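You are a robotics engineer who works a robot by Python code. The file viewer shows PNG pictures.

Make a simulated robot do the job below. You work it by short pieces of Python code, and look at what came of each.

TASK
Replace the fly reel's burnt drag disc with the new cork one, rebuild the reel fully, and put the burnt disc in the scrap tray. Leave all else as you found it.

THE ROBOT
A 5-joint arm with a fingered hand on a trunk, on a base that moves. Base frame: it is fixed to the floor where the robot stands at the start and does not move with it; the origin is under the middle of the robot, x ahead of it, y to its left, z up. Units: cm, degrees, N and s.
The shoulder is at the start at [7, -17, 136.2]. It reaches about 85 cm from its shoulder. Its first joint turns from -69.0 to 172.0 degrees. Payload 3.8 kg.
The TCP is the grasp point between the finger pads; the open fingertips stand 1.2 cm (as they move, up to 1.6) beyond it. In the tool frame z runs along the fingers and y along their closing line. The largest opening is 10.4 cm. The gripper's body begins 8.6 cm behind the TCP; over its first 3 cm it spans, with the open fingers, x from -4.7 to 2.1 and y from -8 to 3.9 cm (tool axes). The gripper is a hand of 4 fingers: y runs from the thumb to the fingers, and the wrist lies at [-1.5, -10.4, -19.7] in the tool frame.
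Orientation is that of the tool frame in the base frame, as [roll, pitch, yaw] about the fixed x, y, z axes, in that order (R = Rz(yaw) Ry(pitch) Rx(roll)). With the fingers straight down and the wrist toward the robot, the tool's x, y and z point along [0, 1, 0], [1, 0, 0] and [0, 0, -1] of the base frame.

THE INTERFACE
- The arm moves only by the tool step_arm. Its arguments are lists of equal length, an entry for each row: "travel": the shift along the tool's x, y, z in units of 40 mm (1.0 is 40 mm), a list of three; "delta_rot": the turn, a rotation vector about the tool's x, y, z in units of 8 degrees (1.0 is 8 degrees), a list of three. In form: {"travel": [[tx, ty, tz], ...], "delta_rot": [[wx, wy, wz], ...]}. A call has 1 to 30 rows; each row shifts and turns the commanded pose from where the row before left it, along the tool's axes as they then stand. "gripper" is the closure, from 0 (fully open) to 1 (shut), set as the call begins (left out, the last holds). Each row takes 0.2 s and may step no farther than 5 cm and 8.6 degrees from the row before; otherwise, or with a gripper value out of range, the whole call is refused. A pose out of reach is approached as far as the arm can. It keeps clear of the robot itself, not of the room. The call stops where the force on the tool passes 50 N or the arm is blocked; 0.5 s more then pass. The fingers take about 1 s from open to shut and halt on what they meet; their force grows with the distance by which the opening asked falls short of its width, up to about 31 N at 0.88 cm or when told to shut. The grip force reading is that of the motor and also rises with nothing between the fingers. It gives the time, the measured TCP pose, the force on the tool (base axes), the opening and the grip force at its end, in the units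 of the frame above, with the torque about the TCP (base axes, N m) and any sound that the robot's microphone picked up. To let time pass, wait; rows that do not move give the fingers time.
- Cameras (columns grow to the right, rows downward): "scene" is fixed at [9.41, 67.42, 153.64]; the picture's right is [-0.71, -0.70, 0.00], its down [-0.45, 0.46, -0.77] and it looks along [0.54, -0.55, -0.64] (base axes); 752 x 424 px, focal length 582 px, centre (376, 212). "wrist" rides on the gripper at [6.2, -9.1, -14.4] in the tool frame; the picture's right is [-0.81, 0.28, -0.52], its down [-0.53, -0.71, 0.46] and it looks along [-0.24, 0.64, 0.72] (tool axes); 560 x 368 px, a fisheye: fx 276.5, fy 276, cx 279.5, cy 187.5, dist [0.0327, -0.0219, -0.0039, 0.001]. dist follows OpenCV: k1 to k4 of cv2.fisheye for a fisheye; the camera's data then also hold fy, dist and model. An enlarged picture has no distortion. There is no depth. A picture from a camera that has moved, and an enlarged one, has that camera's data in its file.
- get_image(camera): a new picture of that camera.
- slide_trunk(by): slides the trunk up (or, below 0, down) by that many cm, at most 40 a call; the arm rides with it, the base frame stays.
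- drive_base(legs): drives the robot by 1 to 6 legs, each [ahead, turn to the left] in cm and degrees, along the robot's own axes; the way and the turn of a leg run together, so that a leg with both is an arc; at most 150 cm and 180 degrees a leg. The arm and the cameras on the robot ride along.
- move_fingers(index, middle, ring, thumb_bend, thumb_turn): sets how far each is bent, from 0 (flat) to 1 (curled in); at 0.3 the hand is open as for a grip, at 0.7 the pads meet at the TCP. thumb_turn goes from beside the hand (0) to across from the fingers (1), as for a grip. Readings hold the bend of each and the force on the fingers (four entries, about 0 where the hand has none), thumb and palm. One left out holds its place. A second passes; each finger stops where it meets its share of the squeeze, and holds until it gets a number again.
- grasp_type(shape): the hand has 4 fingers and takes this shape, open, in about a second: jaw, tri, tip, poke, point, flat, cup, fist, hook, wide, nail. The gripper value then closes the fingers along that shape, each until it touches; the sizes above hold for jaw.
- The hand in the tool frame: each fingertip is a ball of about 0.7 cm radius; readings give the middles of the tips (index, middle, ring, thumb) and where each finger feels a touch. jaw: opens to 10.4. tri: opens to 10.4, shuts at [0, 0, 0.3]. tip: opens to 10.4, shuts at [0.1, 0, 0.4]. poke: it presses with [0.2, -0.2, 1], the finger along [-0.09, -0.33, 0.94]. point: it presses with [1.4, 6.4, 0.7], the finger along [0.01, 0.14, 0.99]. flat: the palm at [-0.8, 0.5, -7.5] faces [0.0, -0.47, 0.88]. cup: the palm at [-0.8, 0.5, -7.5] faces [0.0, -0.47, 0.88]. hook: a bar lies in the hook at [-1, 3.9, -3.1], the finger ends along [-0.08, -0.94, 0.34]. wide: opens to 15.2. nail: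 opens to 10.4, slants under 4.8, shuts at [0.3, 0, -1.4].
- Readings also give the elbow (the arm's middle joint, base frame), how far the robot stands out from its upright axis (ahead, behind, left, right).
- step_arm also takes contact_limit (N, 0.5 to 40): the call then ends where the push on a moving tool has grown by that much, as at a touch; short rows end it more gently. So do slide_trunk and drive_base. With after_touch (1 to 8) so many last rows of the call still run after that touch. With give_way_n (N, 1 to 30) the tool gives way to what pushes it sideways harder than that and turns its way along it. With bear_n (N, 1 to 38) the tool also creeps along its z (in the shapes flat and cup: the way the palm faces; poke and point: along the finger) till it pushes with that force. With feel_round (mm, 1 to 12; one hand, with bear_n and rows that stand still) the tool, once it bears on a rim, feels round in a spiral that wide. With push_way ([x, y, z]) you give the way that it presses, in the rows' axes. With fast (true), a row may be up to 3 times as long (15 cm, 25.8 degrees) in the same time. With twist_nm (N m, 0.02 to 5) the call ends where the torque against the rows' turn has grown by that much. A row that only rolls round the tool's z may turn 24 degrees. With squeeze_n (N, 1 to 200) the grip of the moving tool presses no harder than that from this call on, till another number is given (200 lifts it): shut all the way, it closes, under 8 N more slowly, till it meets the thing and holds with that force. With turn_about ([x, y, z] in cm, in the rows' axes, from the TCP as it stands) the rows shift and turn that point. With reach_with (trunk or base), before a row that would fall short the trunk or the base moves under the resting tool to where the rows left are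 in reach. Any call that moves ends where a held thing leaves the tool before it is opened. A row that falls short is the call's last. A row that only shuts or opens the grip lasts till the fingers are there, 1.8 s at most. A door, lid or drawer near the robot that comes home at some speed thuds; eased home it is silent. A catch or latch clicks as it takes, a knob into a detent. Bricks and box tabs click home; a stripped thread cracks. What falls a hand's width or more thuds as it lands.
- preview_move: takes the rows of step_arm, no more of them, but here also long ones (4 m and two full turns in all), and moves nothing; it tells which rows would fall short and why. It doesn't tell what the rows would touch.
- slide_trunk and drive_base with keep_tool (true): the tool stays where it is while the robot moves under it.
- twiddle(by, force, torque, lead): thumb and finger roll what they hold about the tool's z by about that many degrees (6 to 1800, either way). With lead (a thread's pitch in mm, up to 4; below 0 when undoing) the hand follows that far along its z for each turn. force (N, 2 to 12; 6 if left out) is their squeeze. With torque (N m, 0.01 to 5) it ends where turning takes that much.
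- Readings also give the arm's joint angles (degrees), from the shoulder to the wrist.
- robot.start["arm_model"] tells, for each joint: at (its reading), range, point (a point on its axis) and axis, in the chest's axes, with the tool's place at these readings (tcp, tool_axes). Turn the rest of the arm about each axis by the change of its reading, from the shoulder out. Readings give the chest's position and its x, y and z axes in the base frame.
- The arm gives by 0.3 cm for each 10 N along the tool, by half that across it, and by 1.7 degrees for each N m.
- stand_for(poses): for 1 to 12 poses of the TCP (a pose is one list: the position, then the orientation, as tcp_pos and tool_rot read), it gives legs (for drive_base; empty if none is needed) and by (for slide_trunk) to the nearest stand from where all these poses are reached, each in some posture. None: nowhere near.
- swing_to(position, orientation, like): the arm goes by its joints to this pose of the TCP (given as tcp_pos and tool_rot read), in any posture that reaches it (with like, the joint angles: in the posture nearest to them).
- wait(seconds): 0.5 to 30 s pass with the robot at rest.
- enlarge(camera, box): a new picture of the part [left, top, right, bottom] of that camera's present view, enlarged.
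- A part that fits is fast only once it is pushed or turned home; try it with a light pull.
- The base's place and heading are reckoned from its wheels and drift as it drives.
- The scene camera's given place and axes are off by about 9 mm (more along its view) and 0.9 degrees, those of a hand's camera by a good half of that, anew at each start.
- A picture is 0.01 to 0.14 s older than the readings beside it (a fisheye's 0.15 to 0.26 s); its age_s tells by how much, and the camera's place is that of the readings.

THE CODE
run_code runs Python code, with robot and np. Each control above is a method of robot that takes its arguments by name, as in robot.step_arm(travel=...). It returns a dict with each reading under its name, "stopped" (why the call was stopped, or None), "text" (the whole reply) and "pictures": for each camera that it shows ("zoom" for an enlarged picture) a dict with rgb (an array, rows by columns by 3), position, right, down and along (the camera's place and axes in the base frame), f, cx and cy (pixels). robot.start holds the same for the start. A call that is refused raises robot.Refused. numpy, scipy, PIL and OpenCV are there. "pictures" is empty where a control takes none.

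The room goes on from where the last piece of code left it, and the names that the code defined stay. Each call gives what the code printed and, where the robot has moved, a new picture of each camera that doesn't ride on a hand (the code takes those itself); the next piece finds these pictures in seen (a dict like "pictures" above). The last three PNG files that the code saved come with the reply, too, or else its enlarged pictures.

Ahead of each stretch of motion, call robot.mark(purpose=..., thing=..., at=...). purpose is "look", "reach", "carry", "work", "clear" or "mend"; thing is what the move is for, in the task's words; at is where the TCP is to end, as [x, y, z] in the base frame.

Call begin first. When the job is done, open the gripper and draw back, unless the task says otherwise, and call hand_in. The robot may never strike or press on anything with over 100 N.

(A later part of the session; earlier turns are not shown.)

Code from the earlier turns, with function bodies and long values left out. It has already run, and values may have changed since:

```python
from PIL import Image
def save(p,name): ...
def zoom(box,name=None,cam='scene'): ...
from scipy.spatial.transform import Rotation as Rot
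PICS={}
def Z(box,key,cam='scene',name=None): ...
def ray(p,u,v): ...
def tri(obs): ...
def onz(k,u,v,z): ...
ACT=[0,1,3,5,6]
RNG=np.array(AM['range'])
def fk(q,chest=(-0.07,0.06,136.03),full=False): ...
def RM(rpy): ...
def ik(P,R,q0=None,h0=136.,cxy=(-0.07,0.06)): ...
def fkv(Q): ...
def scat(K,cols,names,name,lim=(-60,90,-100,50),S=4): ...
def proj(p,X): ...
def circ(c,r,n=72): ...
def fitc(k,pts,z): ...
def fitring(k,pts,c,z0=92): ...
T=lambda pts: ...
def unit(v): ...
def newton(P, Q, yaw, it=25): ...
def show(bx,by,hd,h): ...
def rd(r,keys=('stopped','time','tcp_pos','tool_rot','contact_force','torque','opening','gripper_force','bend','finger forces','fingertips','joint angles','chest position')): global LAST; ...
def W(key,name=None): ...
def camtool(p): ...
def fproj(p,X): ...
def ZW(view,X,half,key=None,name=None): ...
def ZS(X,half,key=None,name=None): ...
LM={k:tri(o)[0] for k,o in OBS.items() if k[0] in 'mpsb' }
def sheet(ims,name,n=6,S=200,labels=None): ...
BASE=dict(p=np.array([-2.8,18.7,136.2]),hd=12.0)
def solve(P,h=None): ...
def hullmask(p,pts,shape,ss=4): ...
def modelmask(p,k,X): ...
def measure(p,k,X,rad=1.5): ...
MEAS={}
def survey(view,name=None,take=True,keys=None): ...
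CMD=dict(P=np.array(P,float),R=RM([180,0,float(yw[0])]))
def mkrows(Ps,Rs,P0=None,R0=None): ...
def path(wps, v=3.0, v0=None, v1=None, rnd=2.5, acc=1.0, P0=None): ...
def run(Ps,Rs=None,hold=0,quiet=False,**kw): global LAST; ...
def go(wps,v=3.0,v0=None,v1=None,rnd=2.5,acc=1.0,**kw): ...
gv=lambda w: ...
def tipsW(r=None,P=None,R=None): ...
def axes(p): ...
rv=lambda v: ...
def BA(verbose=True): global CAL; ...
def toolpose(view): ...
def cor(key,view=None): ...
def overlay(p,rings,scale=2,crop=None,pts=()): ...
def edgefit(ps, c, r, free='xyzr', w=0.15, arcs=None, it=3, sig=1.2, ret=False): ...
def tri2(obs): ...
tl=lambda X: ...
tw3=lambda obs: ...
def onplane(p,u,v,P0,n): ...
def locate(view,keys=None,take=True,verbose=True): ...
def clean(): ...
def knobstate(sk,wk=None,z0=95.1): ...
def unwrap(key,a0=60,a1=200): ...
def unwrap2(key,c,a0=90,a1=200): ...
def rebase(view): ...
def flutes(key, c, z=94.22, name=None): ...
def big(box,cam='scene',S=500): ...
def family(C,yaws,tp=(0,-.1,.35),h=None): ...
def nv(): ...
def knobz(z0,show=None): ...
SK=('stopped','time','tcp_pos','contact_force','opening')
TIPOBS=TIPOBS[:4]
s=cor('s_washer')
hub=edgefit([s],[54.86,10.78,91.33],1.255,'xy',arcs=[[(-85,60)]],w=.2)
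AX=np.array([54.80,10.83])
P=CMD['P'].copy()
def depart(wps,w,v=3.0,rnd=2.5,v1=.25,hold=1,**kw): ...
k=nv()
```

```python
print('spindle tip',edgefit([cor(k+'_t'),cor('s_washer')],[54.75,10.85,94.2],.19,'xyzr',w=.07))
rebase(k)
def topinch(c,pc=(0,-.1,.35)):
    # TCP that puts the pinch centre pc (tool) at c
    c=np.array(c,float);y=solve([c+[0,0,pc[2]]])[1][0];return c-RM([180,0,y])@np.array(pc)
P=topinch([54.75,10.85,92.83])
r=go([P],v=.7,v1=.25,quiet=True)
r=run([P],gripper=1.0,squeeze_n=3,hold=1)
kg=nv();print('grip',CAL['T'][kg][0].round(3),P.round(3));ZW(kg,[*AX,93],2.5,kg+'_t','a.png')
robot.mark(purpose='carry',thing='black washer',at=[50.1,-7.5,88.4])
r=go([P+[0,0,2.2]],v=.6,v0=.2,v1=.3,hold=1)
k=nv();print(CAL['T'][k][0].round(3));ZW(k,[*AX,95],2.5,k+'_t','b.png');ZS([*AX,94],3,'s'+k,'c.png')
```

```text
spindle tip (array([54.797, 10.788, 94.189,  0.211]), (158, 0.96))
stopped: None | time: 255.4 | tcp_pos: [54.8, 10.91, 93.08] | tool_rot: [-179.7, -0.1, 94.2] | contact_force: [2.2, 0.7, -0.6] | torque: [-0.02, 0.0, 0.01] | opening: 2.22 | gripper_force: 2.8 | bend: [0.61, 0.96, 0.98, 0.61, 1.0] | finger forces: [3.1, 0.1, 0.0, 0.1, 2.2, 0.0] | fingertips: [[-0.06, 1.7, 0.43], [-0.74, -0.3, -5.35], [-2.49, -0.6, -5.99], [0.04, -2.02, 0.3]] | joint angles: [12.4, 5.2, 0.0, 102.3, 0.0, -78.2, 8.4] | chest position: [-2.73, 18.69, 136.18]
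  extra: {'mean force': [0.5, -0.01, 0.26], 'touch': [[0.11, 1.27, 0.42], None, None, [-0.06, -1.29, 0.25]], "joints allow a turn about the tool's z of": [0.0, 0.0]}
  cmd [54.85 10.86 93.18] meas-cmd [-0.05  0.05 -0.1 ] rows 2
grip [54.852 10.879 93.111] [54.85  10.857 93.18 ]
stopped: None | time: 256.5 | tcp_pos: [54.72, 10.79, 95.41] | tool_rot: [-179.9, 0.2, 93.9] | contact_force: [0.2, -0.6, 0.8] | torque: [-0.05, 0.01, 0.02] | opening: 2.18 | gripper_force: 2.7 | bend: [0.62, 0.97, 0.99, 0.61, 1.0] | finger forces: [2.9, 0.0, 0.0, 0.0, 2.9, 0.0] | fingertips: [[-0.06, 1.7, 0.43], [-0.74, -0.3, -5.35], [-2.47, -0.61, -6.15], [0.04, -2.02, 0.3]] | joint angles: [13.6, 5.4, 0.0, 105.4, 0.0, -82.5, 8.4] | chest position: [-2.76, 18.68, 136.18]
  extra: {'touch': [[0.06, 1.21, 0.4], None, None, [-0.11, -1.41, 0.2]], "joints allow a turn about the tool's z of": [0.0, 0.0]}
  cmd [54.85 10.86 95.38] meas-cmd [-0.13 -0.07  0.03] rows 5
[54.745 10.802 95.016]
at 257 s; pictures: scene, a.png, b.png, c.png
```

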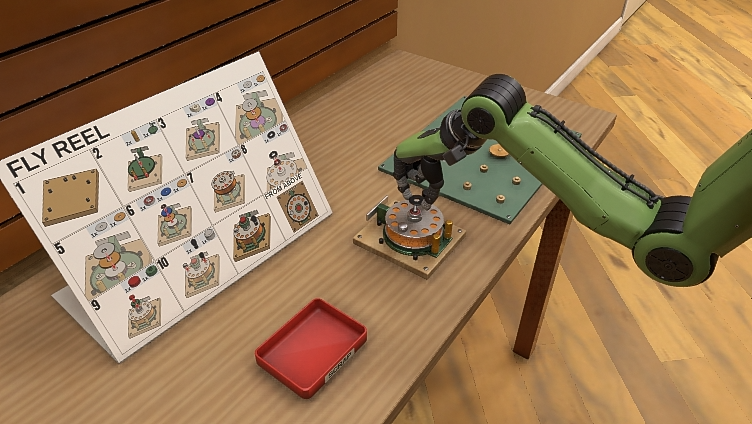

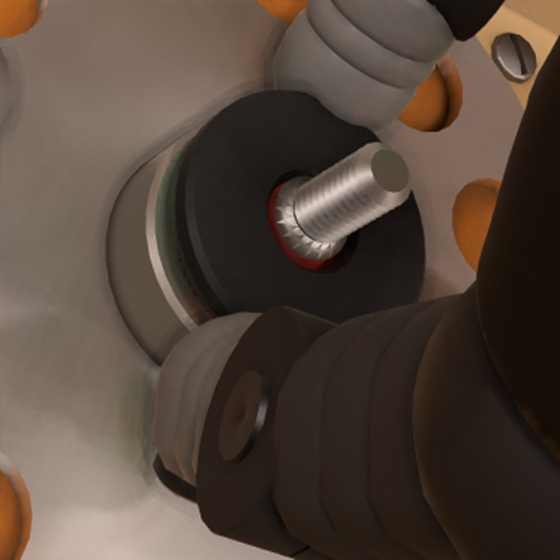

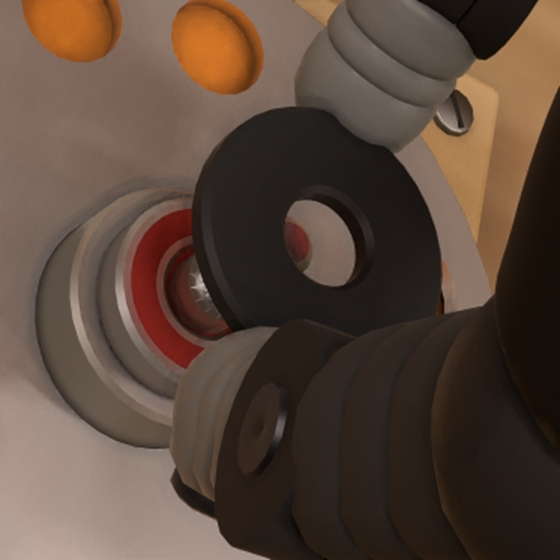

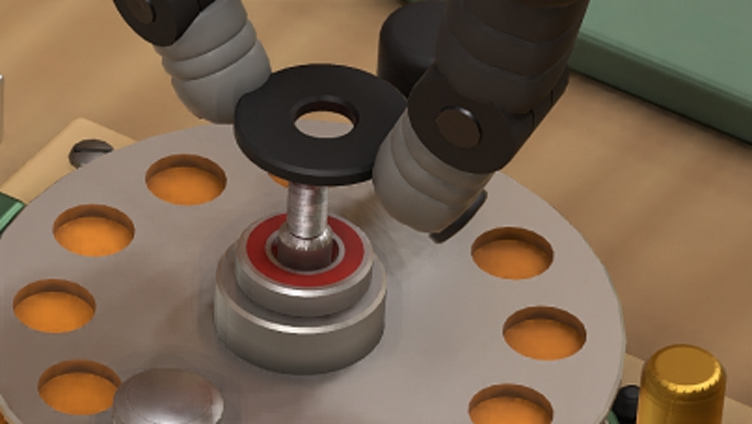

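```python
SP=np.array([54.797,10.788]);SPTOP=94.19
def inhand(view,zt,r,c0=(0,-.1),half=None,free='xy',arcs=None,w=.2,scene=False,key=None):
    # level circle of radius r at tool height zt, fitted in the wrist picture
    P,R=CAL['T'][view];c=P+R@np.r_[c0,zt];key=key or view+'_h'
    if key not in PICS: ZW(view,c,half or r+1.2,key)
    ps=[cor(key,view)]
    if scene:
        ZS(c,r+1.5,'s'+key);ps.append(cor('s'+key))
    x,q=edgefit(ps,c,r,free,arcs=[arcs]*len(ps) if arcs else None,w=w)
    return x,R.T@(x[:3]-P),q
x,t,q=inhand(k,.165,1.28,key=k+'_t',arcs=[(70,290)]);print(x,t.round(3),q)
print(inhand(k,.165,1.28,key=k+'_t',arcs=[(70,290)],free='xyz'))
print(inhand(kg,.165,1.28,key=kg+'_t',arcs=[(70,290)]))
def hover(peg,t,thick,gap=.55):
    # TCP for the held part's top-edge centre t (tool) so that its underside is gap above the pedestal top
    return topinch(LM[peg]+[0,0,thick+gap],t)
H=hover('p1',t,.3,.65);print(H)
r=go([[54.6,10.4,97.2],[50.6,-6,95],H+[0,0,2.5],H],v=3,v1=.25,rnd=[1.2,4,1.5],hold=3)
k=nv();print(CAL['T'][k][0].round(3),[kk for (v,kk) in MEAS if v==k])
x,t2,q=inhand(k,.165,1.28,arcs=[(70,290)],half=2.6);print(x,t2.round(3),q,'peg',LM['p1'].round(3))
Image.fromarray(overlay(cor(k+'_h'),[(x[:3],x[3]),(LM['p1'],.745),(LM['p1']+[0,0,.35],.3)],1)).save('a.png');ZS(LM['p1']+[0,0,.5],2.6,'s'+k,'b.png')
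```

```text
[54.553 10.761 94.851  1.28 ] [-0.027 -0.195  0.165] (57, 0.84)
(array([54.431, 10.826, 95.006,  1.28 ]), array([ 0.04609501, -0.31198228,  0.01000936]), (56, 0.89))
(array([54.7  , 10.819, 92.946,  1.28 ]), array([-0.04845954, -0.15500811,  0.16518056]), (56, 0.75))
[50.22494583 -7.53088948 89.02008358]
stopped: None | time: 259.4 | tcp_pos: [50.16, -7.56, 89.08] | tool_rot: [-179.9, 0.2, 59.5] | contact_force: [-0.5, -0.2, 0.6] | torque: [-0.01, -0.02, 0.0] | opening: 2.18 | gripper_force: 3.1 | bend: [0.62, 0.97, 0.99, 0.61, 1.0] | finger forces: [2.8, 0.1, 0.1, 0.0, 2.8, 0.0] | fingertips: [[-0.06, 1.7, 0.43], [-0.74, -0.3, -5.35], [-2.47, -0.61, -6.15], [0.04, -2.02, 0.3]] | joint angles: [-1.3, 27.3, 0.0, 103.9, 0.0, -76.6, 49.5] | chest position: [-2.75, 18.67, 136.18]
  extra: {'mean force': [-0.13, -0.1, -0.14], 'touch': [[0.13, 1.23, 0.41], None, None, [-0.08, -1.36, 0.22]], "joints allow a turn about the tool's z of": [0.0, 0.0]}
  cmd [50.22 -7.53 89.02] meas-cmd [-0.06 -0.03  0.06] rows 14
[50.171 -7.554 89.041] ['m_nl', 'p2', 'p5', 'p6', 'p7', 's1', 'b_nr']
[49.984 -7.478 88.877  1.28 ] [-0.028 -0.2    0.165] (59, 0.86) peg [50.043 -7.456 87.905]
at 259 s; pictures: scene, a.png, b.png
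```

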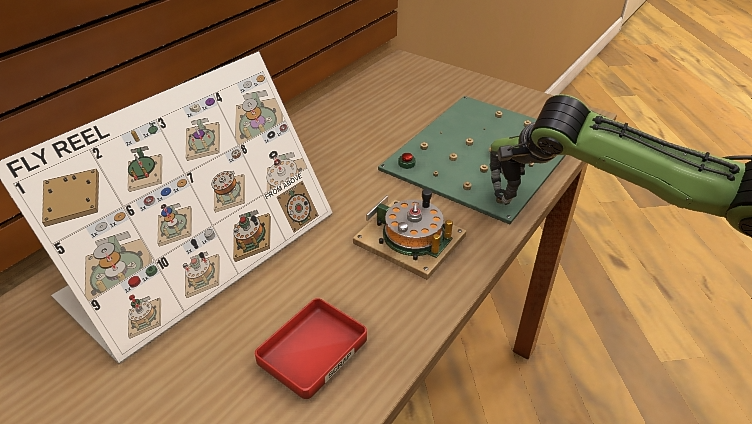

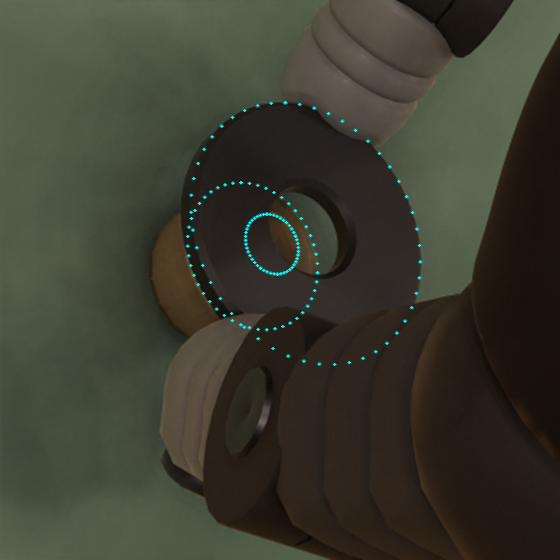

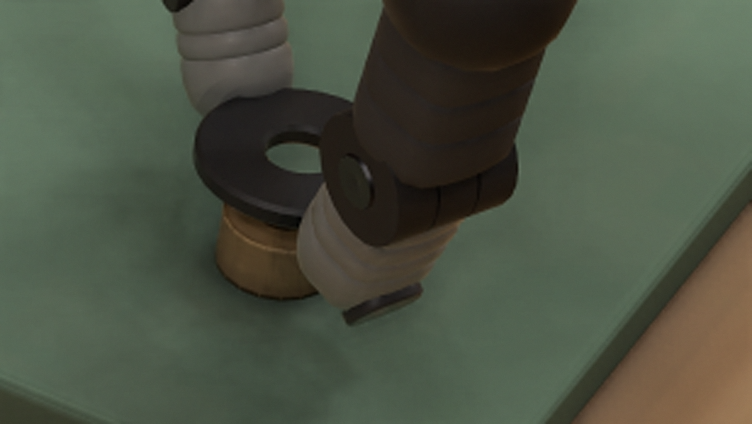

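```python
d=np.r_[LM['p1'][:2]-x[:2],0];P=CMD['P']+d
r=run([P-[0,0,.1],P-[0,0,.35],P-[0,0,.55],P-[0,0,.68]],hold=2)
k=nv();ZS(LM['p1']+[0,0,.5],2.6,'s'+k,'a.png')
robot.mark(purpose='reach',thing='top bearing',at=[54.9,10.6,91.5])
r=robot.grasp_type(shape='nail');rd(r,SK)
ZS(LM['p1']+[0,0,.5],2.6,'s_p1','b.png');Z([390,186,440,232],'s_brg')
P=CMD['P'].copy()
r=go([P+[0,0,3]],v=1.5,v0=.5,v1=1.5,quiet=True) if False else None
Ps=path([P+[0,0,7],[54.5,8,99],[54.9,10.6,96],[54.9,10.6,92.6]],v=3,v0=.8,v1=.25,rnd=[3,3,1.])
r=run(Ps,gripper=gv(2.9),hold=3)
k=nv();print(CAL['T'][k][0].round(3));ZW(k,[*SP,92.7],2.5,k+'_t','c.png')
print(tipsW(P=CAL['T'][k][0],R=CAL['T'][k][1]).round(2))
print('bearing',edgefit([cor(k+'_t'),cor('s_brg')],[*SP,92.68],.83,'xyzr',w=.1))
```

```text
stopped: None | time: 260.7 | tcp_pos: [50.18, -7.62, 88.32] | tool_rot: [-179.9, 0.1, 60.5] | contact_force: [0.4, 0.2, 0.3] | torque: [-0.03, -0.03, 0.01] | opening: 2.18 | gripper_force: 2.7 | bend: [0.62, 0.97, 0.99, 0.61, 1.0] | finger forces: [2.8, 0.0, 0.1, 0.0, 2.9, 0.0] | fingertips: [[-0.06, 1.7, 0.43], [-0.74, -0.3, -5.35], [-2.47, -0.61, -6.15], [0.04, -2.02, 0.3]] | joint angles: [-1.6, 27.0, 0.0, 102.9, 0.0, -74.9, 48.7] | chest position: [-2.75, 18.67, 136.18]
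  extra: {'mean force': [0.13, 0.81, 0.05], 'touch': [[0.03, 1.29, 0.48], None, None, [-0.05, -1.35, 0.35]], "joints allow a turn about the tool's z of": [0.0, 0.0]}
  cmd [50.28 -7.51 88.34] meas-cmd [-0.1  -0.11 -0.02] rows 6
stopped: None | time: 261.6 | tcp_pos: [50.18, -7.63, 88.33] | contact_force: [0.2, 0.0, -0.6] | opening: 9.71
stopped: None | time: 265.4 | tcp_pos: [54.85, 10.68, 92.6] | tool_rot: [-179.8, 0.0, 93.8] | contact_force: [0.2, 0.6, 0.9] | torque: [-0.01, 0.04, 0.01] | opening: 2.92 | gripper_force: 0.1 | bend: [0.71, 0.93, 0.95, 0.5, 1.0] | finger forces: [0.1, 0.1, 0.0, 0.1, 0.1, 0.0] | fingertips: [[0.28, 2.21, -1.37], [-0.89, -0.41, -4.65], [-2.51, -0.7, -5.54], [0.25, -2.14, -1.48]] | joint angles: [12.1, 5.5, 0.0, 101.5, 0.0, -77.1, 8.9] | chest position: [-2.74, 18.68, 136.18]
  extra: {'mean force': [-0.16, -0.18, -0.25], "joints allow a turn about the tool's z of": [0.0, 0.0]}
  cmd [54.9 10.6 92.6] meas-cmd [-0.05  0.08  0.  ] rows 16
[54.898 10.587 92.571]
[[57.09 11.01 93.93]
 [54.56  9.68 97.22]
 [54.38  8.04 98.11]
 [52.75 10.7  94.06]]
bearing (array([54.733, 10.856, 92.697,  0.853]), (151, 0.97))
at 265 s; pictures: scene, a.png, b.png, c.png
```

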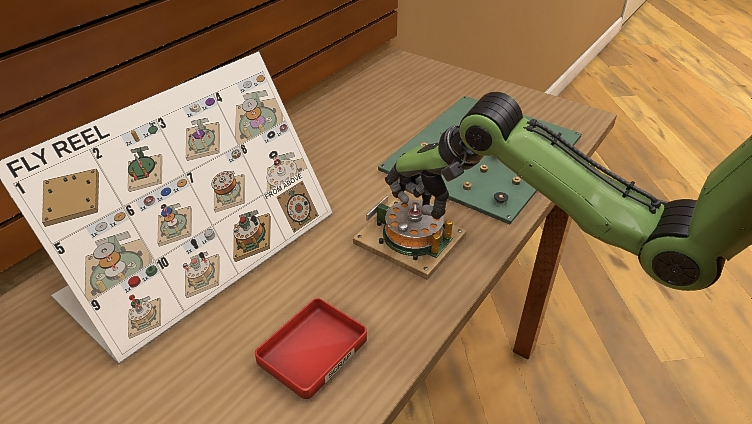

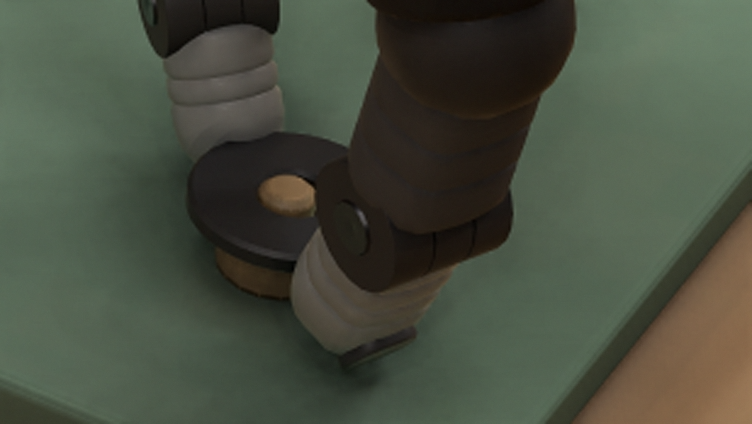

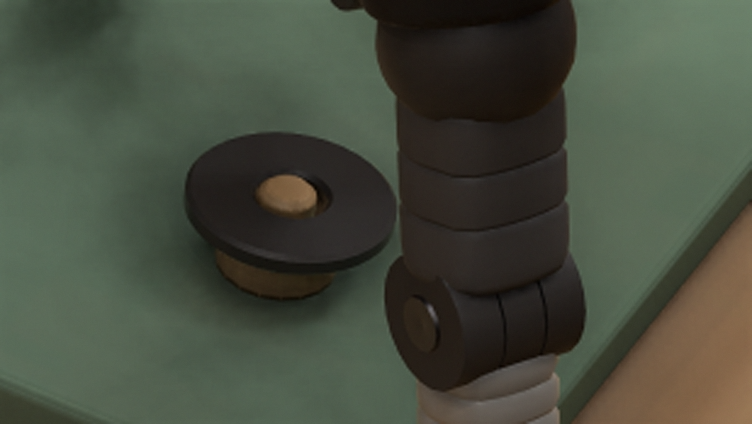

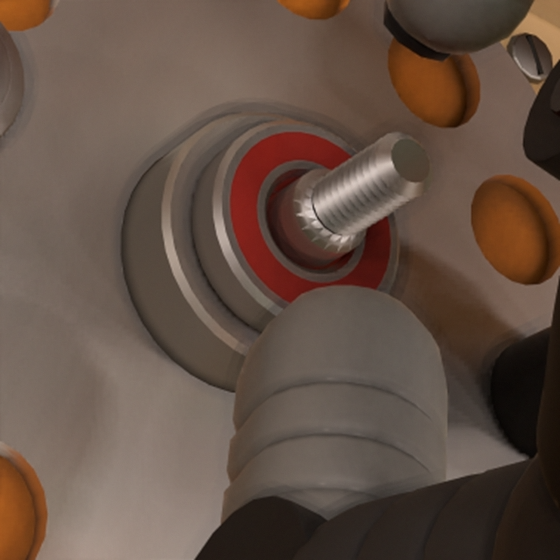

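```python
def off(k): return CMD['P']-CAL['T'][k][0]
o=off(k);P=np.array([54.86,10.59,91.55])+o
r=go([P],v=.5,v1=.2,quiet=True)
r=run([P],gripper=1.0,squeeze_n=3,hold=1)
kg=nv();print('grip',CAL['T'][kg][0].round(3),P.round(3));ZW(kg,[*SP,92.7],2.5,kg+'_t','a.png');ZS([*SP,92.7],3,'s'+kg,'b.png')
```

```text
stopped: None | time: 268.1 | tcp_pos: [54.92, 10.57, 91.6] | tool_rot: [-179.9, 0.0, 93.8] | contact_force: [0.4, 0.0, 1.1] | torque: [-0.03, 0.0, 0.01] | opening: 1.5 | gripper_force: 2.8 | bend: [0.73, 0.96, 0.98, 0.5, 1.0] | finger forces: [3.6, 0.0, 0.1, 0.0, 2.7, 0.0] | fingertips: [[0.24, 1.46, -1.37], [-0.91, -0.33, -5.21], [-2.48, -0.64, -5.95], [0.11, -1.56, -1.52]] | joint angles: [11.5, 5.4, 0.0, 100.3, 0.0, -75.4, 8.9] | chest position: [-2.76, 18.68, 136.18]
  extra: {'mean force': [0.28, 0.09, 0.63], 'touch': [[0.41, 0.87, -0.96], None, None, [0.04, -1.14, -0.82]], "joints allow a turn about the tool's z of": [0.0, 0.0]}
  cmd [54.86 10.6  91.58] meas-cmd [ 0.06 -0.03  0.02] rows 2
grip [54.849 10.583 91.677] [54.862 10.603 91.579]
at 268 s; pictures: scene, a.png, b.png
```

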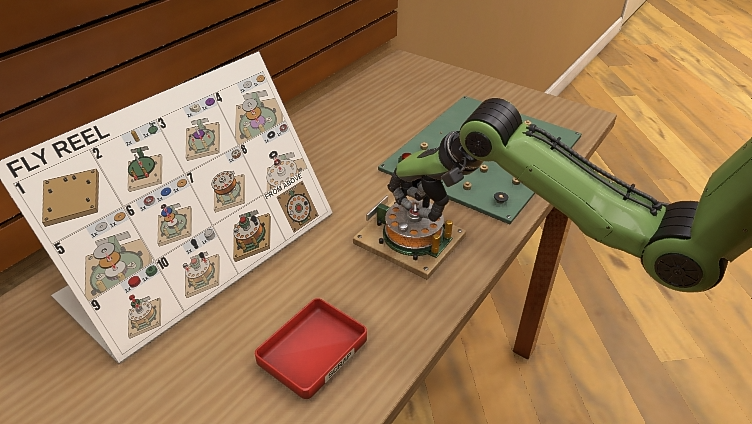

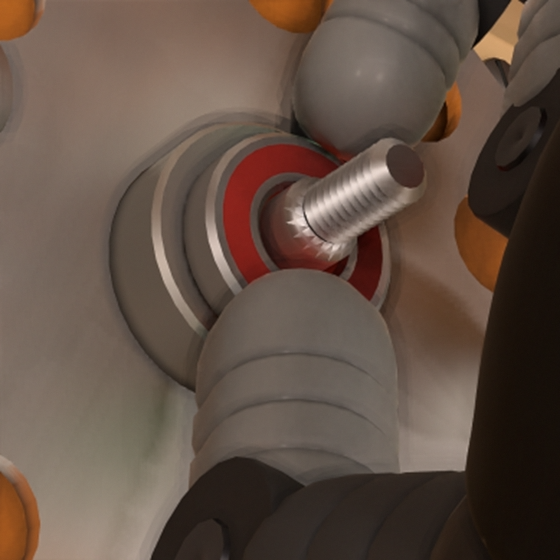

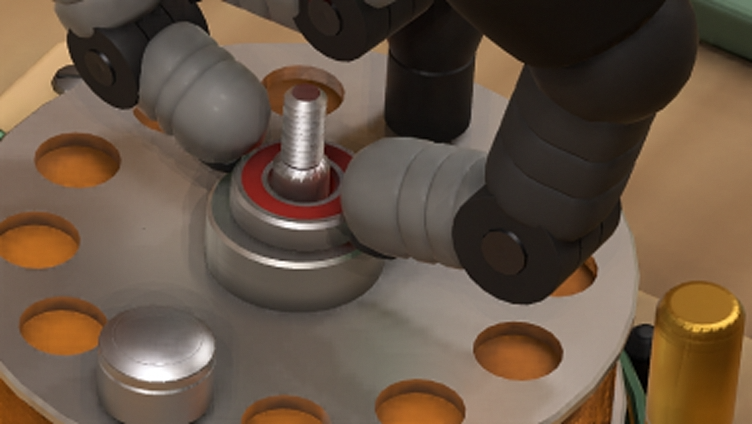

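```python
robot.mark(purpose='carry',thing='top bearing',at=[51.2,-14.2,87.4])
P=CMD['P'].copy()
r=go([P+[0,0,2.7]],v=.6,v0=.2,v1=.3,hold=1)
k=nv();print(CAL['T'][k][0].round(3));ZW(k,[*SP,95],2.5,k+'_t','a.png');ZS([*SP,94],3,'s'+k,'b.png')
print(inhand(kg,91.677-92.70,.853,c0=(.25,-.1),key=kg+'_t',w=.1))
print(inhand(k,91.677-92.70,.853,c0=(.25,-.1),key=k+'_t',w=.1))
```

```text
stopped: None | time: 269.5 | tcp_pos: [54.85, 10.65, 94.25] | tool_rot: [-179.9, 0.1, 93.7] | contact_force: [-0.8, -0.4, 0.4] | torque: [0.03, 0.03, -0.01] | opening: 1.41 | gripper_force: 2.6 | bend: [0.73, 0.97, 0.99, 0.5, 1.0] | finger forces: [2.7, 0.1, 0.0, 0.0, 2.8, 0.0] | fingertips: [[0.24, 1.46, -1.37], [-0.93, -0.4, -5.43], [-2.49, -0.56, -6.07], [0.11, -1.56, -1.52]] | joint angles: [12.8, 5.6, 0.0, 104.0, 0.0, -80.3, 8.9] | chest position: [-2.75, 18.68, 136.18]
  extra: {'touch': [[0.23, 0.93, -0.68], None, None, [-0.02, -0.99, -0.71]], "joints allow a turn about the tool's z of": [0.0, 0.0]}
  cmd [54.86 10.6  94.28] meas-cmd [-0.01  0.05 -0.03] rows 6
[54.786 10.574 94.16 ]
(array([54.705, 10.814, 92.7  ,  0.853]), array([ 0.24173269, -0.13166986, -1.02263436]), (66, 0.91))
(array([54.645, 10.807, 95.182,  0.853]), array([ 0.2390017 , -0.12640138, -1.02295089]), (41, 0.68))
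at 270 s; pictures: scene, a.png, b.png
```

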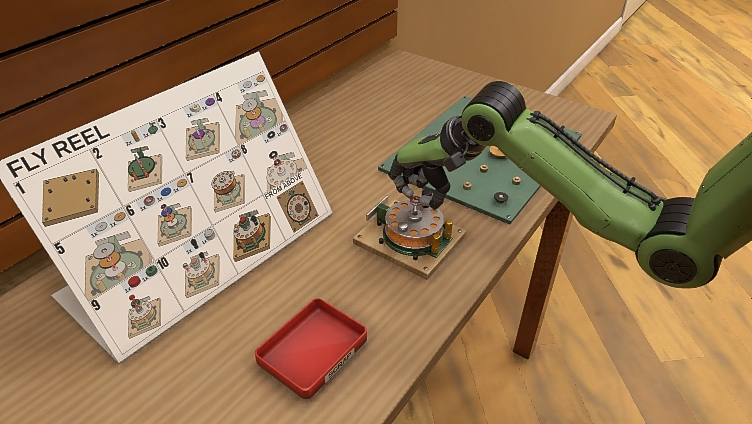

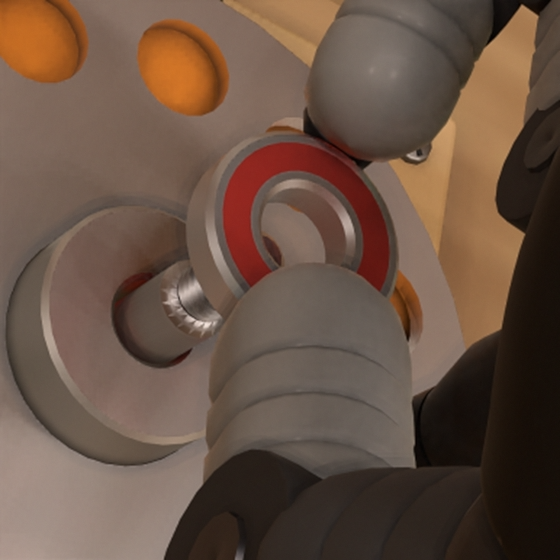

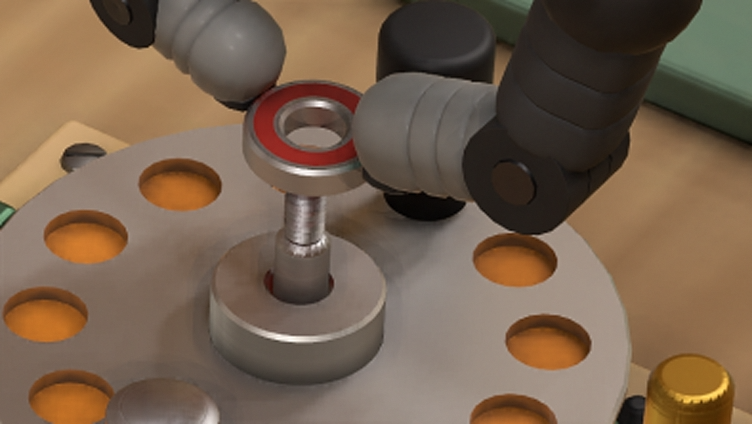

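```python
x,t,q=inhand(k,-.95,.853,c0=(.25,-.1),key=k+'_t',w=.15,free='xyz');print(x,t,q)
x,t,q=inhand(k,-.92,.853,c0=(.25,-.1),key=k+'_t',w=.15);print(x,t,q)
H=hover('p3',t,.5,.7);print(H)
r=go([[54.6,10.3,96.2],[51.5,-12,94],H+[0,0,2.5],H],v=2.6,v1=.25,rnd=[1.2,4,1.5],hold=3)
k=nv();print(CAL['T'][k][0].round(3),[kk for (v,kk) in MEAS if v==k])
print(inhand(k,-.92,.853,c0=t[:2],half=2.6,w=.15,free='xyz'));print(inhand(k,-.92,.853,c0=t[:2],half=2.6,w=.15,free='xyz',scene=True))
x,t2,q=inhand(k,-.92,.853,c0=t[:2],half=2.6,w=.15);print(x,t2.round(3),q,'peg',LM['p3'].round(3))
Image.fromarray(overlay(cor(k+'_h'),[(x[:3],x[3]),(LM['p3'],.745),(LM['p3']-[0,0,.8],.745)],1)).save('a.png');ZS(LM['p3']+[0,0,.5],2.6,'s'+k,'b.png')
```

```text
[53.774 11.316 96.273  0.853] [ 0.80041523 -0.96383138 -2.11452262] (61, 0.74)
[54.655 10.834 95.079  0.853] [ 0.26555028 -0.11458589 -0.92002583] (53, 0.81)
[ 51.03772515 -14.41519233  88.18544368]
stopped: None | time: 273.0 | tcp_pos: [51.07, -14.43, 88.28] | tool_rot: [179.9, 0.4, 43.4] | contact_force: [0.2, -0.1, 0.0] | torque: [0.0, 0.0, 0.02] | opening: 1.41 | gripper_force: 3.1 | bend: [0.73, 0.97, 0.99, 0.5, 1.0] | finger forces: [2.6, 0.0, 0.0, 0.1, 2.7, 0.1] | fingertips: [[0.24, 1.46, -1.37], [-0.93, -0.4, -5.43], [-2.49, -0.56, -6.07], [0.11, -1.56, -1.52]] | joint angles: [0.9, 32.8, 0.0, 95.7, 0.0, -78.5, 63.4] | chest position: [-2.74, 18.67, 136.18]
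  extra: {'mean force': [-0.12, 0.11, -0.13], 'touch': [[0.1, 0.95, -0.69], None, None, [-0.03, -1.02, -0.76]], "joints allow a turn about the tool's z of": [0.0, 0.0]}
  cmd [ 51.04 -14.42  88.19] meas-cmd [ 0.03 -0.01  0.09] rows 17
[ 50.92  -14.48   88.269] ['p2', 'p4', 'p5', 'p6', 'p7', 'p8', 's1']
(array([ 50.889, -13.544,  89.927,   0.853]), array([ 0.61272653, -0.70251875, -1.66008941]), (62, 0.87))
(array([ 51.039, -14.192,  89.193,   0.853]), array([ 0.2801818 , -0.12809164, -0.92482926]), (89, 0.71))
[ 51.04  -14.199  89.188   0.853] [ 0.276 -0.122 -0.92 ] (52, 0.83) peg [ 51.149 -14.148  87.905]
at 273 s; pictures: scene, a.png, b.png
```

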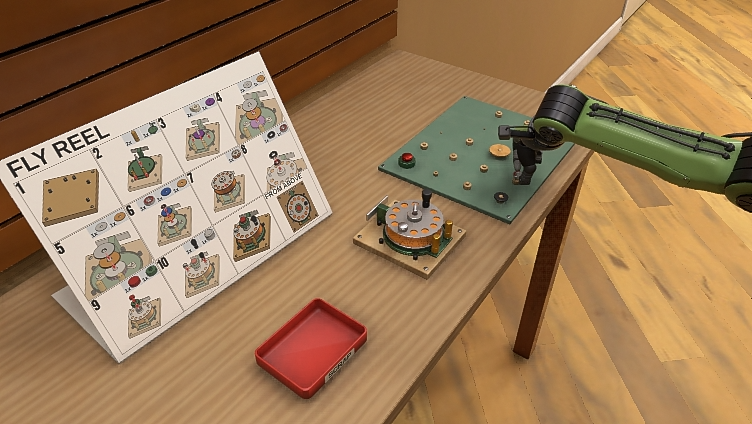

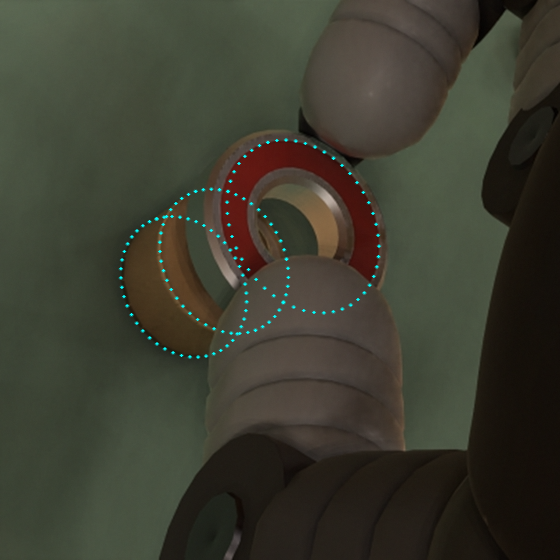

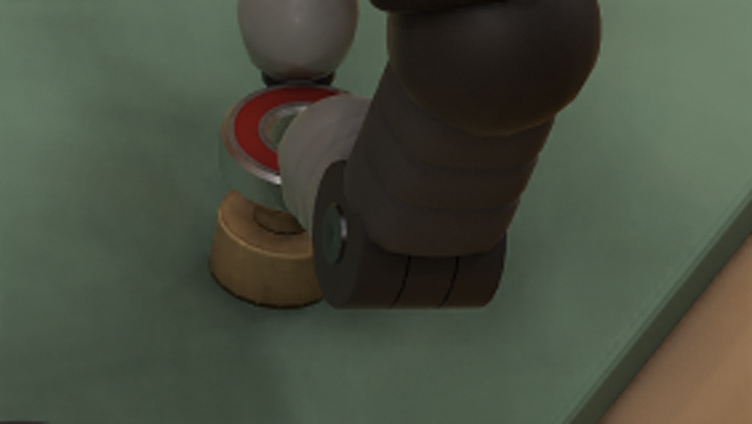

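```python
def setdown(peg,x,thick,extra=0.0):
    d=np.r_[LM[peg][:2]-x[:2],0];P=CMD['P']+d;h=x[2]-thick-LM[peg][2]+extra
    r=run([P-[0,0,h*f] for f in(.12,.45,.78,1.)],hold=2,quiet=True);rd(r,('stopped','time','tcp_pos','opening','mean force','touch'));return r
r=setdown('p3',x,.5)
k=nv();print(CAL['T'][k][0].round(3));x,t2,q=inhand(k,-.92,.853,c0=t[:2],half=2.6,w=.15);print(x,t2.round(3),q)
Image.fromarray(cor(k+'_h')['rgb']).save('a.png');ZS(LM['p3']+[0,0,.5],2.6,'s'+k,'b.png')
Z([376,186,452,258],'s_spool',name='c.png')
```

```text
stopped: None | time: 274.3 | tcp_pos: [50.99, -14.32, 87.41] | opening: 1.41 | mean force: [0.22, -0.09, 1.05] | touch: [[0.13, 0.88, -0.78], None, None, [0.07, -1.07, -0.8]]
  extra: {'mean force': [0.22, -0.09, 1.05], 'touch': [[0.13, 0.88, -0.78], None, None, [0.07, -1.07, -0.8]], "joints allow a turn about the tool's z of": [0.0, 0.0]}
[ 51.03 -14.39  87.46]
[ 51.159 -14.103  88.379   0.853] [ 0.29  -0.115 -0.92 ] (65, 0.85)
at 274 s; pictures: scene, a.png, b.png, c.png
```

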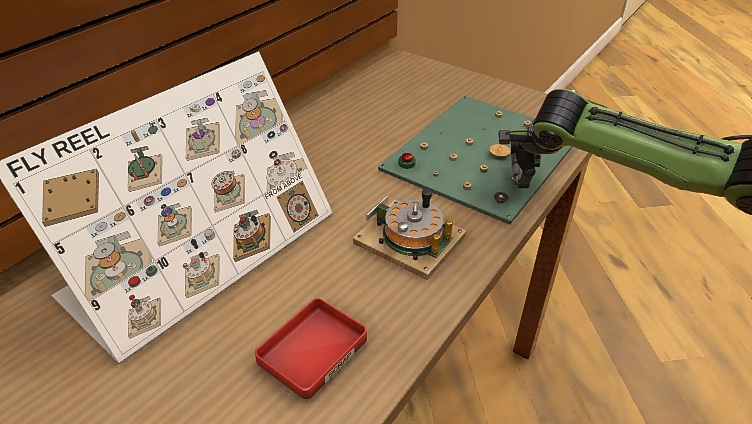

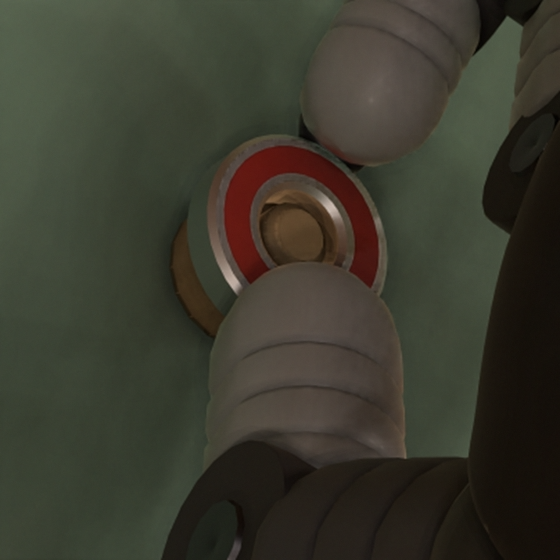

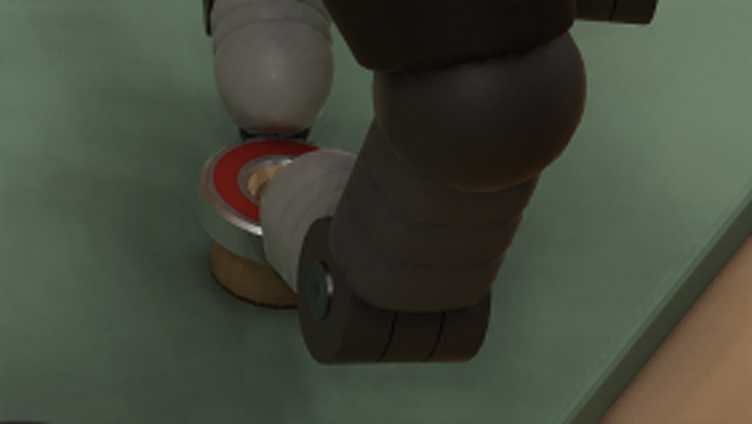

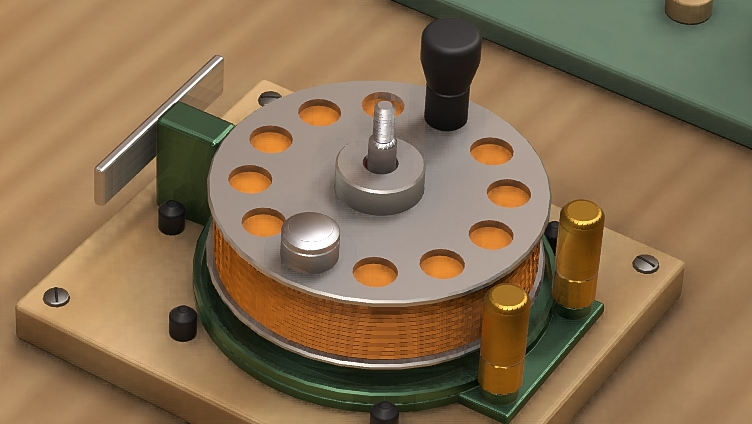

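```python
robot.mark(purpose='reach',thing='spool',at=[54.88,10.58,90.6])
P=CMD['P'].copy()
r=depart([P+[0,0,6],[54.4,8,98],[54.88,10.58,95.5],[54.88,10.58,91.8]],3.5,rnd=[3,3,1.],hold=3)
k=nv();print(CAL['T'][k][0].round(3));ZW(k,[*SP,92.2],2.5,k+'_t','a.png');ZS(LM['p3']+[0,0,.5],2.6,'s_p3','b.png')
print(tipsW(P=CAL['T'][k][0],R=CAL['T'][k][1]).round(2))
print('hub',edgefit([cor(k+'_t'),cor('s_spool')],[*SP,91.33],1.255,'xyz',arcs=[[(-80,50)]]*2))
print('hubtop',edgefit([cor(k+'_t'),cor('s_spool')],[*SP,92.2],1.2,'xyzr',w=.1))
print('tip',edgefit([cor(k+'_t'),cor('s_spool')],[*SP,94.19],.21,'xyz',w=.07))
```

```text
stopped: None | time: 279.1 | tcp_pos: [54.79, 10.5, 91.81] | tool_rot: [-180.0, 0.1, 94.0] | contact_force: [0.5, -0.2, -0.1] | torque: [0.03, 0.02, 0.02] | opening: 3.42 | gripper_force: 0.1 | bend: [0.68, 0.93, 0.95, 0.49, 1.0] | finger forces: [0.0, 0.0, 0.0, 0.1, 0.0, 0.0] | fingertips: [[0.25, 2.46, -1.41], [-0.86, -0.43, -4.72], [-2.36, -0.66, -5.52], [0.02, -2.52, -1.48]] | joint angles: [11.5, 5.4, 0.0, 100.6, 0.0, -75.6, 8.7] | chest position: [-2.75, 18.68, 136.18]
  extra: {'mean force': [0.11, -0.09, 0.21], "joints allow a turn about the tool's z of": [0.0, 0.0]}
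  cmd [54.88 10.58 91.8 ] meas-cmd [-0.09 -0.08  0.01] rows 19
[54.838 10.572 91.793]
[[57.28 10.99 93.2 ]
 [54.48  9.69 96.51]
 [54.35  8.18 97.32]
 [52.32 10.42 93.28]]
hub (array([54.735, 10.868, 91.366,  1.255]), (84, 0.92))
hubtop (array([54.758, 10.852, 92.185,  1.184]), (134, 0.93))
tip (array([54.809, 10.769, 94.152,  0.21 ]), (152, 0.91))
at 279 s; pictures: scene, a.png, b.png
```

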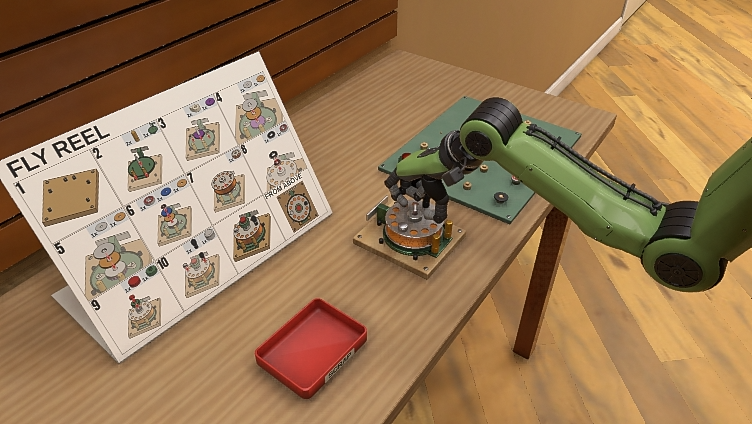

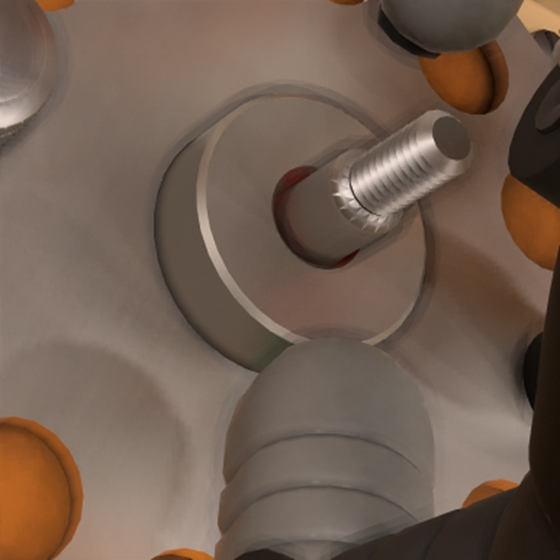

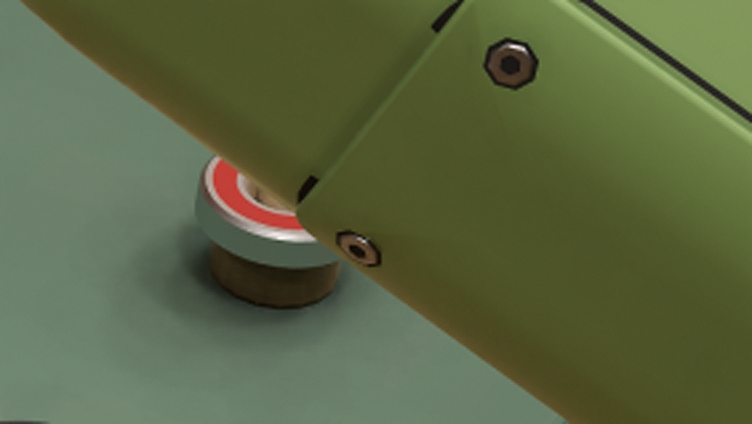

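```python
o=off(k);P=np.array([54.88,10.66,90.68])+o
r=go([P],v=.5,v1=.2,hold=2)
r=run([P],gripper=1.0,squeeze_n=10,bear_n=2.5,hold=2)
kg=nv();print('grip',CAL['T'][kg][0].round(3),P.round(3));ZW(kg,[*SP,92.2],2.5,kg+'_t','a.png');ZS([*SP,92.2],3,'s'+kg,'b.png')
print(tipsW(P=CAL['T'][kg][0],R=CAL['T'][kg][1]).round(2))
```

```text
stopped: None | time: 280.3 | tcp_pos: [55.01, 10.53, 91.13] | tool_rot: [179.6, 0.3, 94.1] | contact_force: [0.4, 3.0, 8.0] | torque: [-0.32, -0.09, 0.01] | opening: 3.42 | gripper_force: 0.0 | bend: [0.68, 0.93, 0.96, 0.49, 1.0] | finger forces: [0.1, 0.0, 8.1, 0.0, 0.0, 0.0] | fingertips: [[0.25, 2.46, -1.41], [-0.86, -0.43, -4.72], [-2.57, -0.64, -5.69], [0.02, -2.52, -1.48]] | joint angles: [11.3, 5.5, 0.0, 99.2, 0.0, -73.6, 8.5] | chest position: [-2.9, 18.77, 136.15]
  extra: {'mean force': [0.09, 1.74, 7.41], 'touch': [None, None, [-2.92, 0.58, -3.06], None], "joints allow a turn about the tool's z of": [0.0, 0.0]}
  cmd [54.92 10.67 90.69] meas-cmd [ 0.09 -0.14  0.44] rows 5
stopped: None | time: 282.2 | tcp_pos: [54.92, 10.65, 91.18] | tool_rot: [180.0, 0.0, 94.0] | contact_force: [1.2, -1.7, 3.5] | torque: [0.0, 0.05, -0.03] | opening: 1.95 | gripper_force: 10.2 | bend: [0.72, 0.98, 1.0, 0.5, 1.0] | finger forces: [8.9, 0.0, 1.0, 0.1, 8.6, 0.0] | fingertips: [[0.31, 1.74, -1.26], [-0.93, -0.48, -5.42], [-2.45, -0.6, -6.22], [0.28, -1.88, -1.51]] | joint angles: [11.3, 5.4, 0.0, 99.5, 0.0, -74.3, 8.7] | chest position: [-2.77, 18.73, 136.22]
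  extra: {'mean force': [0.98, -0.85, 3.02], 'touch': [[0.35, 1.3, -0.77], None, [-2.98, 1.09, -3.17], [0.08, -1.34, -0.8]], "joints allow a turn about the tool's z of": [0.0, 0.0]}
  cmd [54.92 10.67 90.69] meas-cmd [-0.   -0.02  0.49] rows 3
grip [54.891 10.592 91.186] [54.922 10.668 90.687]
[[56.61 11.02 92.44]
 [54.49  9.64 96.61]
 [54.48  8.11 97.41]
 [53.   10.74 92.7 ]]
at 282 s; pictures: scene, a.png, b.png
```

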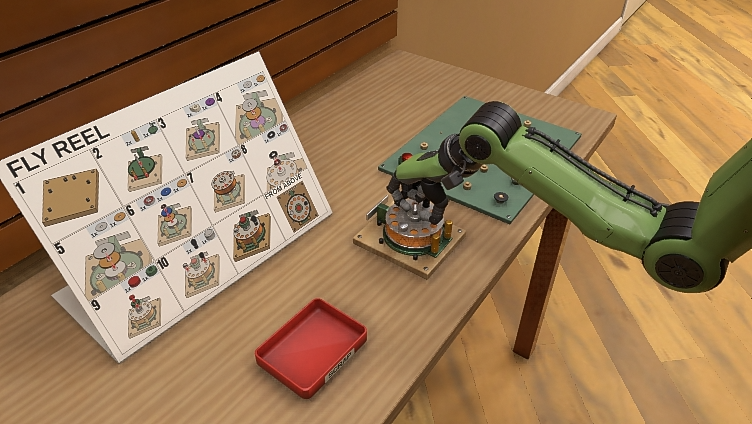

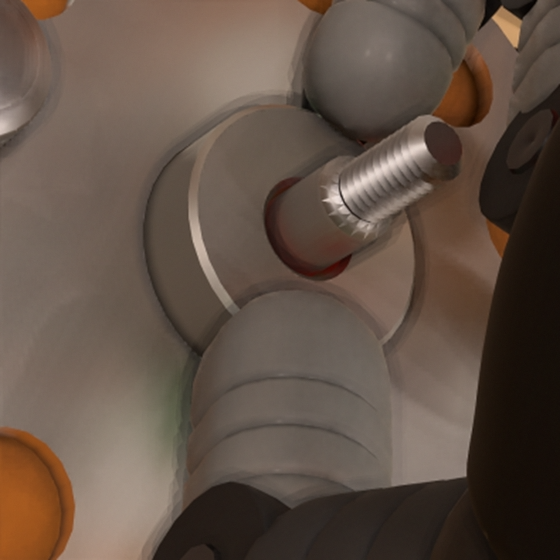

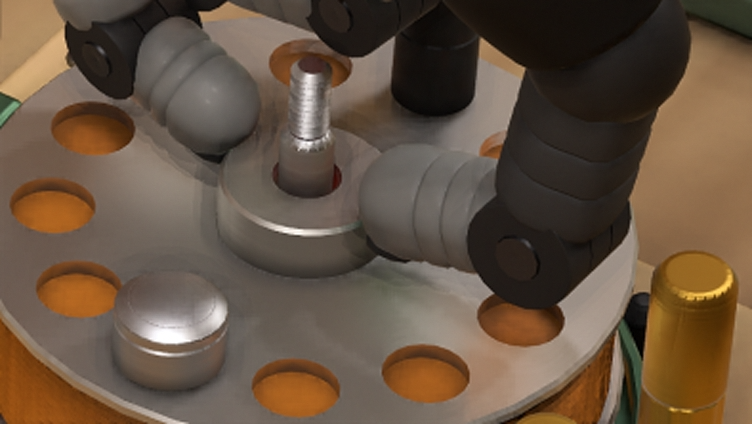

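```python
PITCH=[0.]
def solve(P,h=None,pitch=None):
    pitch=PITCH[0] if pitch is None else pitch
    Rz=Rot.from_euler('z',BASE['hd'],degrees=True).as_matrix();c=BASE['p'].copy()
    if h is not None: c[2]=h
    PP=(np.atleast_2d(np.array(P,float))-c)@Rz;n=len(PP);pit=np.radians(np.broadcast_to(pitch,(n,)))
    dn=np.c_[np.sin(pit),np.zeros(n),np.cos(pit)];Q=np.tile([15,15,85,-70,10.],(n,1))
    def res(Q):
        p,R,_=fkv(Q);d=np.einsum('nij,nj->ni',R,dn);return np.c_[p-PP,30*d[:,:2]],R
    for _ in range(16):
        r,R=res(Q);J=np.stack([(res(Q+np.eye(5)[j]*.01)[0]-r)/.01 for j in range(5)],2)
        d=-np.linalg.solve(J.transpose(0,2,1)@J+1e-4*np.eye(5),J.transpose(0,2,1)@r[:,:,None])[:,:,0]
        Q=Q+d*np.minimum(1,20/np.abs(d).max(1).clip(1e-9))[:,None]
    r,R=res(Q)
    return Q,np.degrees(np.arctan2(R[:,1,0],R[:,0,0]))+BASE['hd'],np.linalg.norm(r,axis=1)
def poses(Ps,pitch=None):
    pitch=PITCH[0] if pitch is None else pitch
    Q,yw,e=solve(Ps,pitch=pitch);mg=np.minimum(Q-RNG[ACT,0],RNG[ACT,1]-Q).min()
    assert e.max()<.05 and mg>.5,(e.max(),mg)
    return [RM([180,p,y]) for p,y in zip(np.broadcast_to(pitch,(len(yw),)),yw)]
_run=run
def run(Ps,Rs=None,pitch=None,**kw):
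    Ps=np.array(Ps,float)
    return _run(Ps,poses(Ps,pitch) if Rs is None else Rs,**kw)
def depart(wps,w,v=3.0,rnd=2.5,v1=.25,hold=1,topitch=None,**kw):
    Ps=np.vstack([[CMD['P']],path(wps,v=v,v0=.4,v1=v1,rnd=rnd)]);pit=PITCH[0]
    if topitch is not None:
        s=np.clip((np.linspace(0,1,len(Ps))-.25)/.5,0,1);pit=PITCH[0]+(topitch-PITCH[0])*s;PITCH[0]=topitch
    Rs=poses(Ps,pit);Rs[0]=CMD['R']
    return run(Ps,Rs,gripper=gv(w),hold=hold,**kw)
def topinch(c,pc=(0,-.1,.35),pitch=None):
    c=np.array(c,float);P=c+[0,0,pc[2]]
    for _ in range(2): P=c-poses([P],pitch)[0]@np.array(pc)
    return P
print(RM([180,10,0]).T@[0,0,-1])
for p in([54.8,10.8,91],[54.8,10.8,97.5],[53.5,24.5,97],[53.5,24.5,88]): print(solve([p],pitch=10))
rebase(kg)
pc=(.22,-.1,-1.0)
robot.mark(purpose='mend',thing='spool (grip the hub lower)',at=[54.9,10.8,90.7])
pit=np.array([0,3,6.5,10,10,10]);zs=[92.2,92.25,92.2,92.05,91.85,91.72]
Ps=[topinch([54.77,10.84,z],pc,p) for z,p in zip(zs,pit)];Ps[0]=CMD['P'].copy();Rs=poses(Ps,pit);Rs[0]=CMD['R'];PITCH[0]=10.
r=run(Ps,Rs,gripper=gv(3.3),hold=2)
k=nv();print(CAL['T'][k][0].round(3));ZW(k,[*SP,92.2],2.5,k+'_t','a.png');ZS([*SP,92.6],4,'s'+k,'b.png')
print(tipsW(P=CAL['T'][k][0],R=CAL['T'][k][1]).round(2))
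```

```text
[ 1.73648178e-01 -1.20604166e-16  9.84807753e-01]
(array([[ 11.23122105,   3.85189028,  99.2187801 , -72.49626294,
        -10.20093013]]), array([109.39303098]), array([2.52512146e-14]))
(array([[ 15.12034787,   4.17943566, 107.77174099, -84.97450855,
         -9.78464887]]), array([108.72373626]), array([2.50653374e-14]))
(array([[ 18.20140325, -12.62925553, 100.63969363, -82.77911058,
        -35.97774784]]), array([134.66177652]), array([4.39986371e-14]))
(array([[ 14.00811031, -11.24398502,  87.99578033, -65.48987252,
        -34.16358439]]), array([131.92757898]), array([2.35165083e-14]))
stopped: None | time: 284.6 | tcp_pos: [55.1, 10.62, 90.73] | tool_rot: [180.0, 10.0, 109.2] | contact_force: [1.3, -3.2, 2.6] | torque: [0.13, 0.01, 0.02] | opening: 3.27 | gripper_force: 0.1 | bend: [0.69, 0.93, 0.95, 0.5, 1.0] | finger forces: [1.2, 2.4, 0.0, 0.0, 0.1, 0.0] | fingertips: [[0.23, 2.45, -1.45], [-0.86, -0.32, -4.73], [-2.5, -0.81, -5.49], [0.17, -2.38, -1.4]] | joint angles: [11.2, 4.1, 0.0, 98.8, 0.0, -72.0, -9.8] | chest position: [-2.75, 18.7, 136.22]
  extra: {'mean force': [1.59, -2.54, 2.88], 'touch': [[0.59, 1.96, -0.63], [-0.32, -0.03, -3.27], None, None], "joints allow a turn about the tool's z of": [0.0, 0.0]}
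  cmd [54.99 10.5  90.77] meas-cmd [ 0.11  0.12 -0.04] rows 8
[54.993 10.57  90.758]
[[57.15 11.83 92.15]
 [54.7  10.44 95.57]
 [54.72  8.88 96.6 ]
 [52.61 10.18 92.11]]
at 285 s; pictures: scene, a.png, b.png
```

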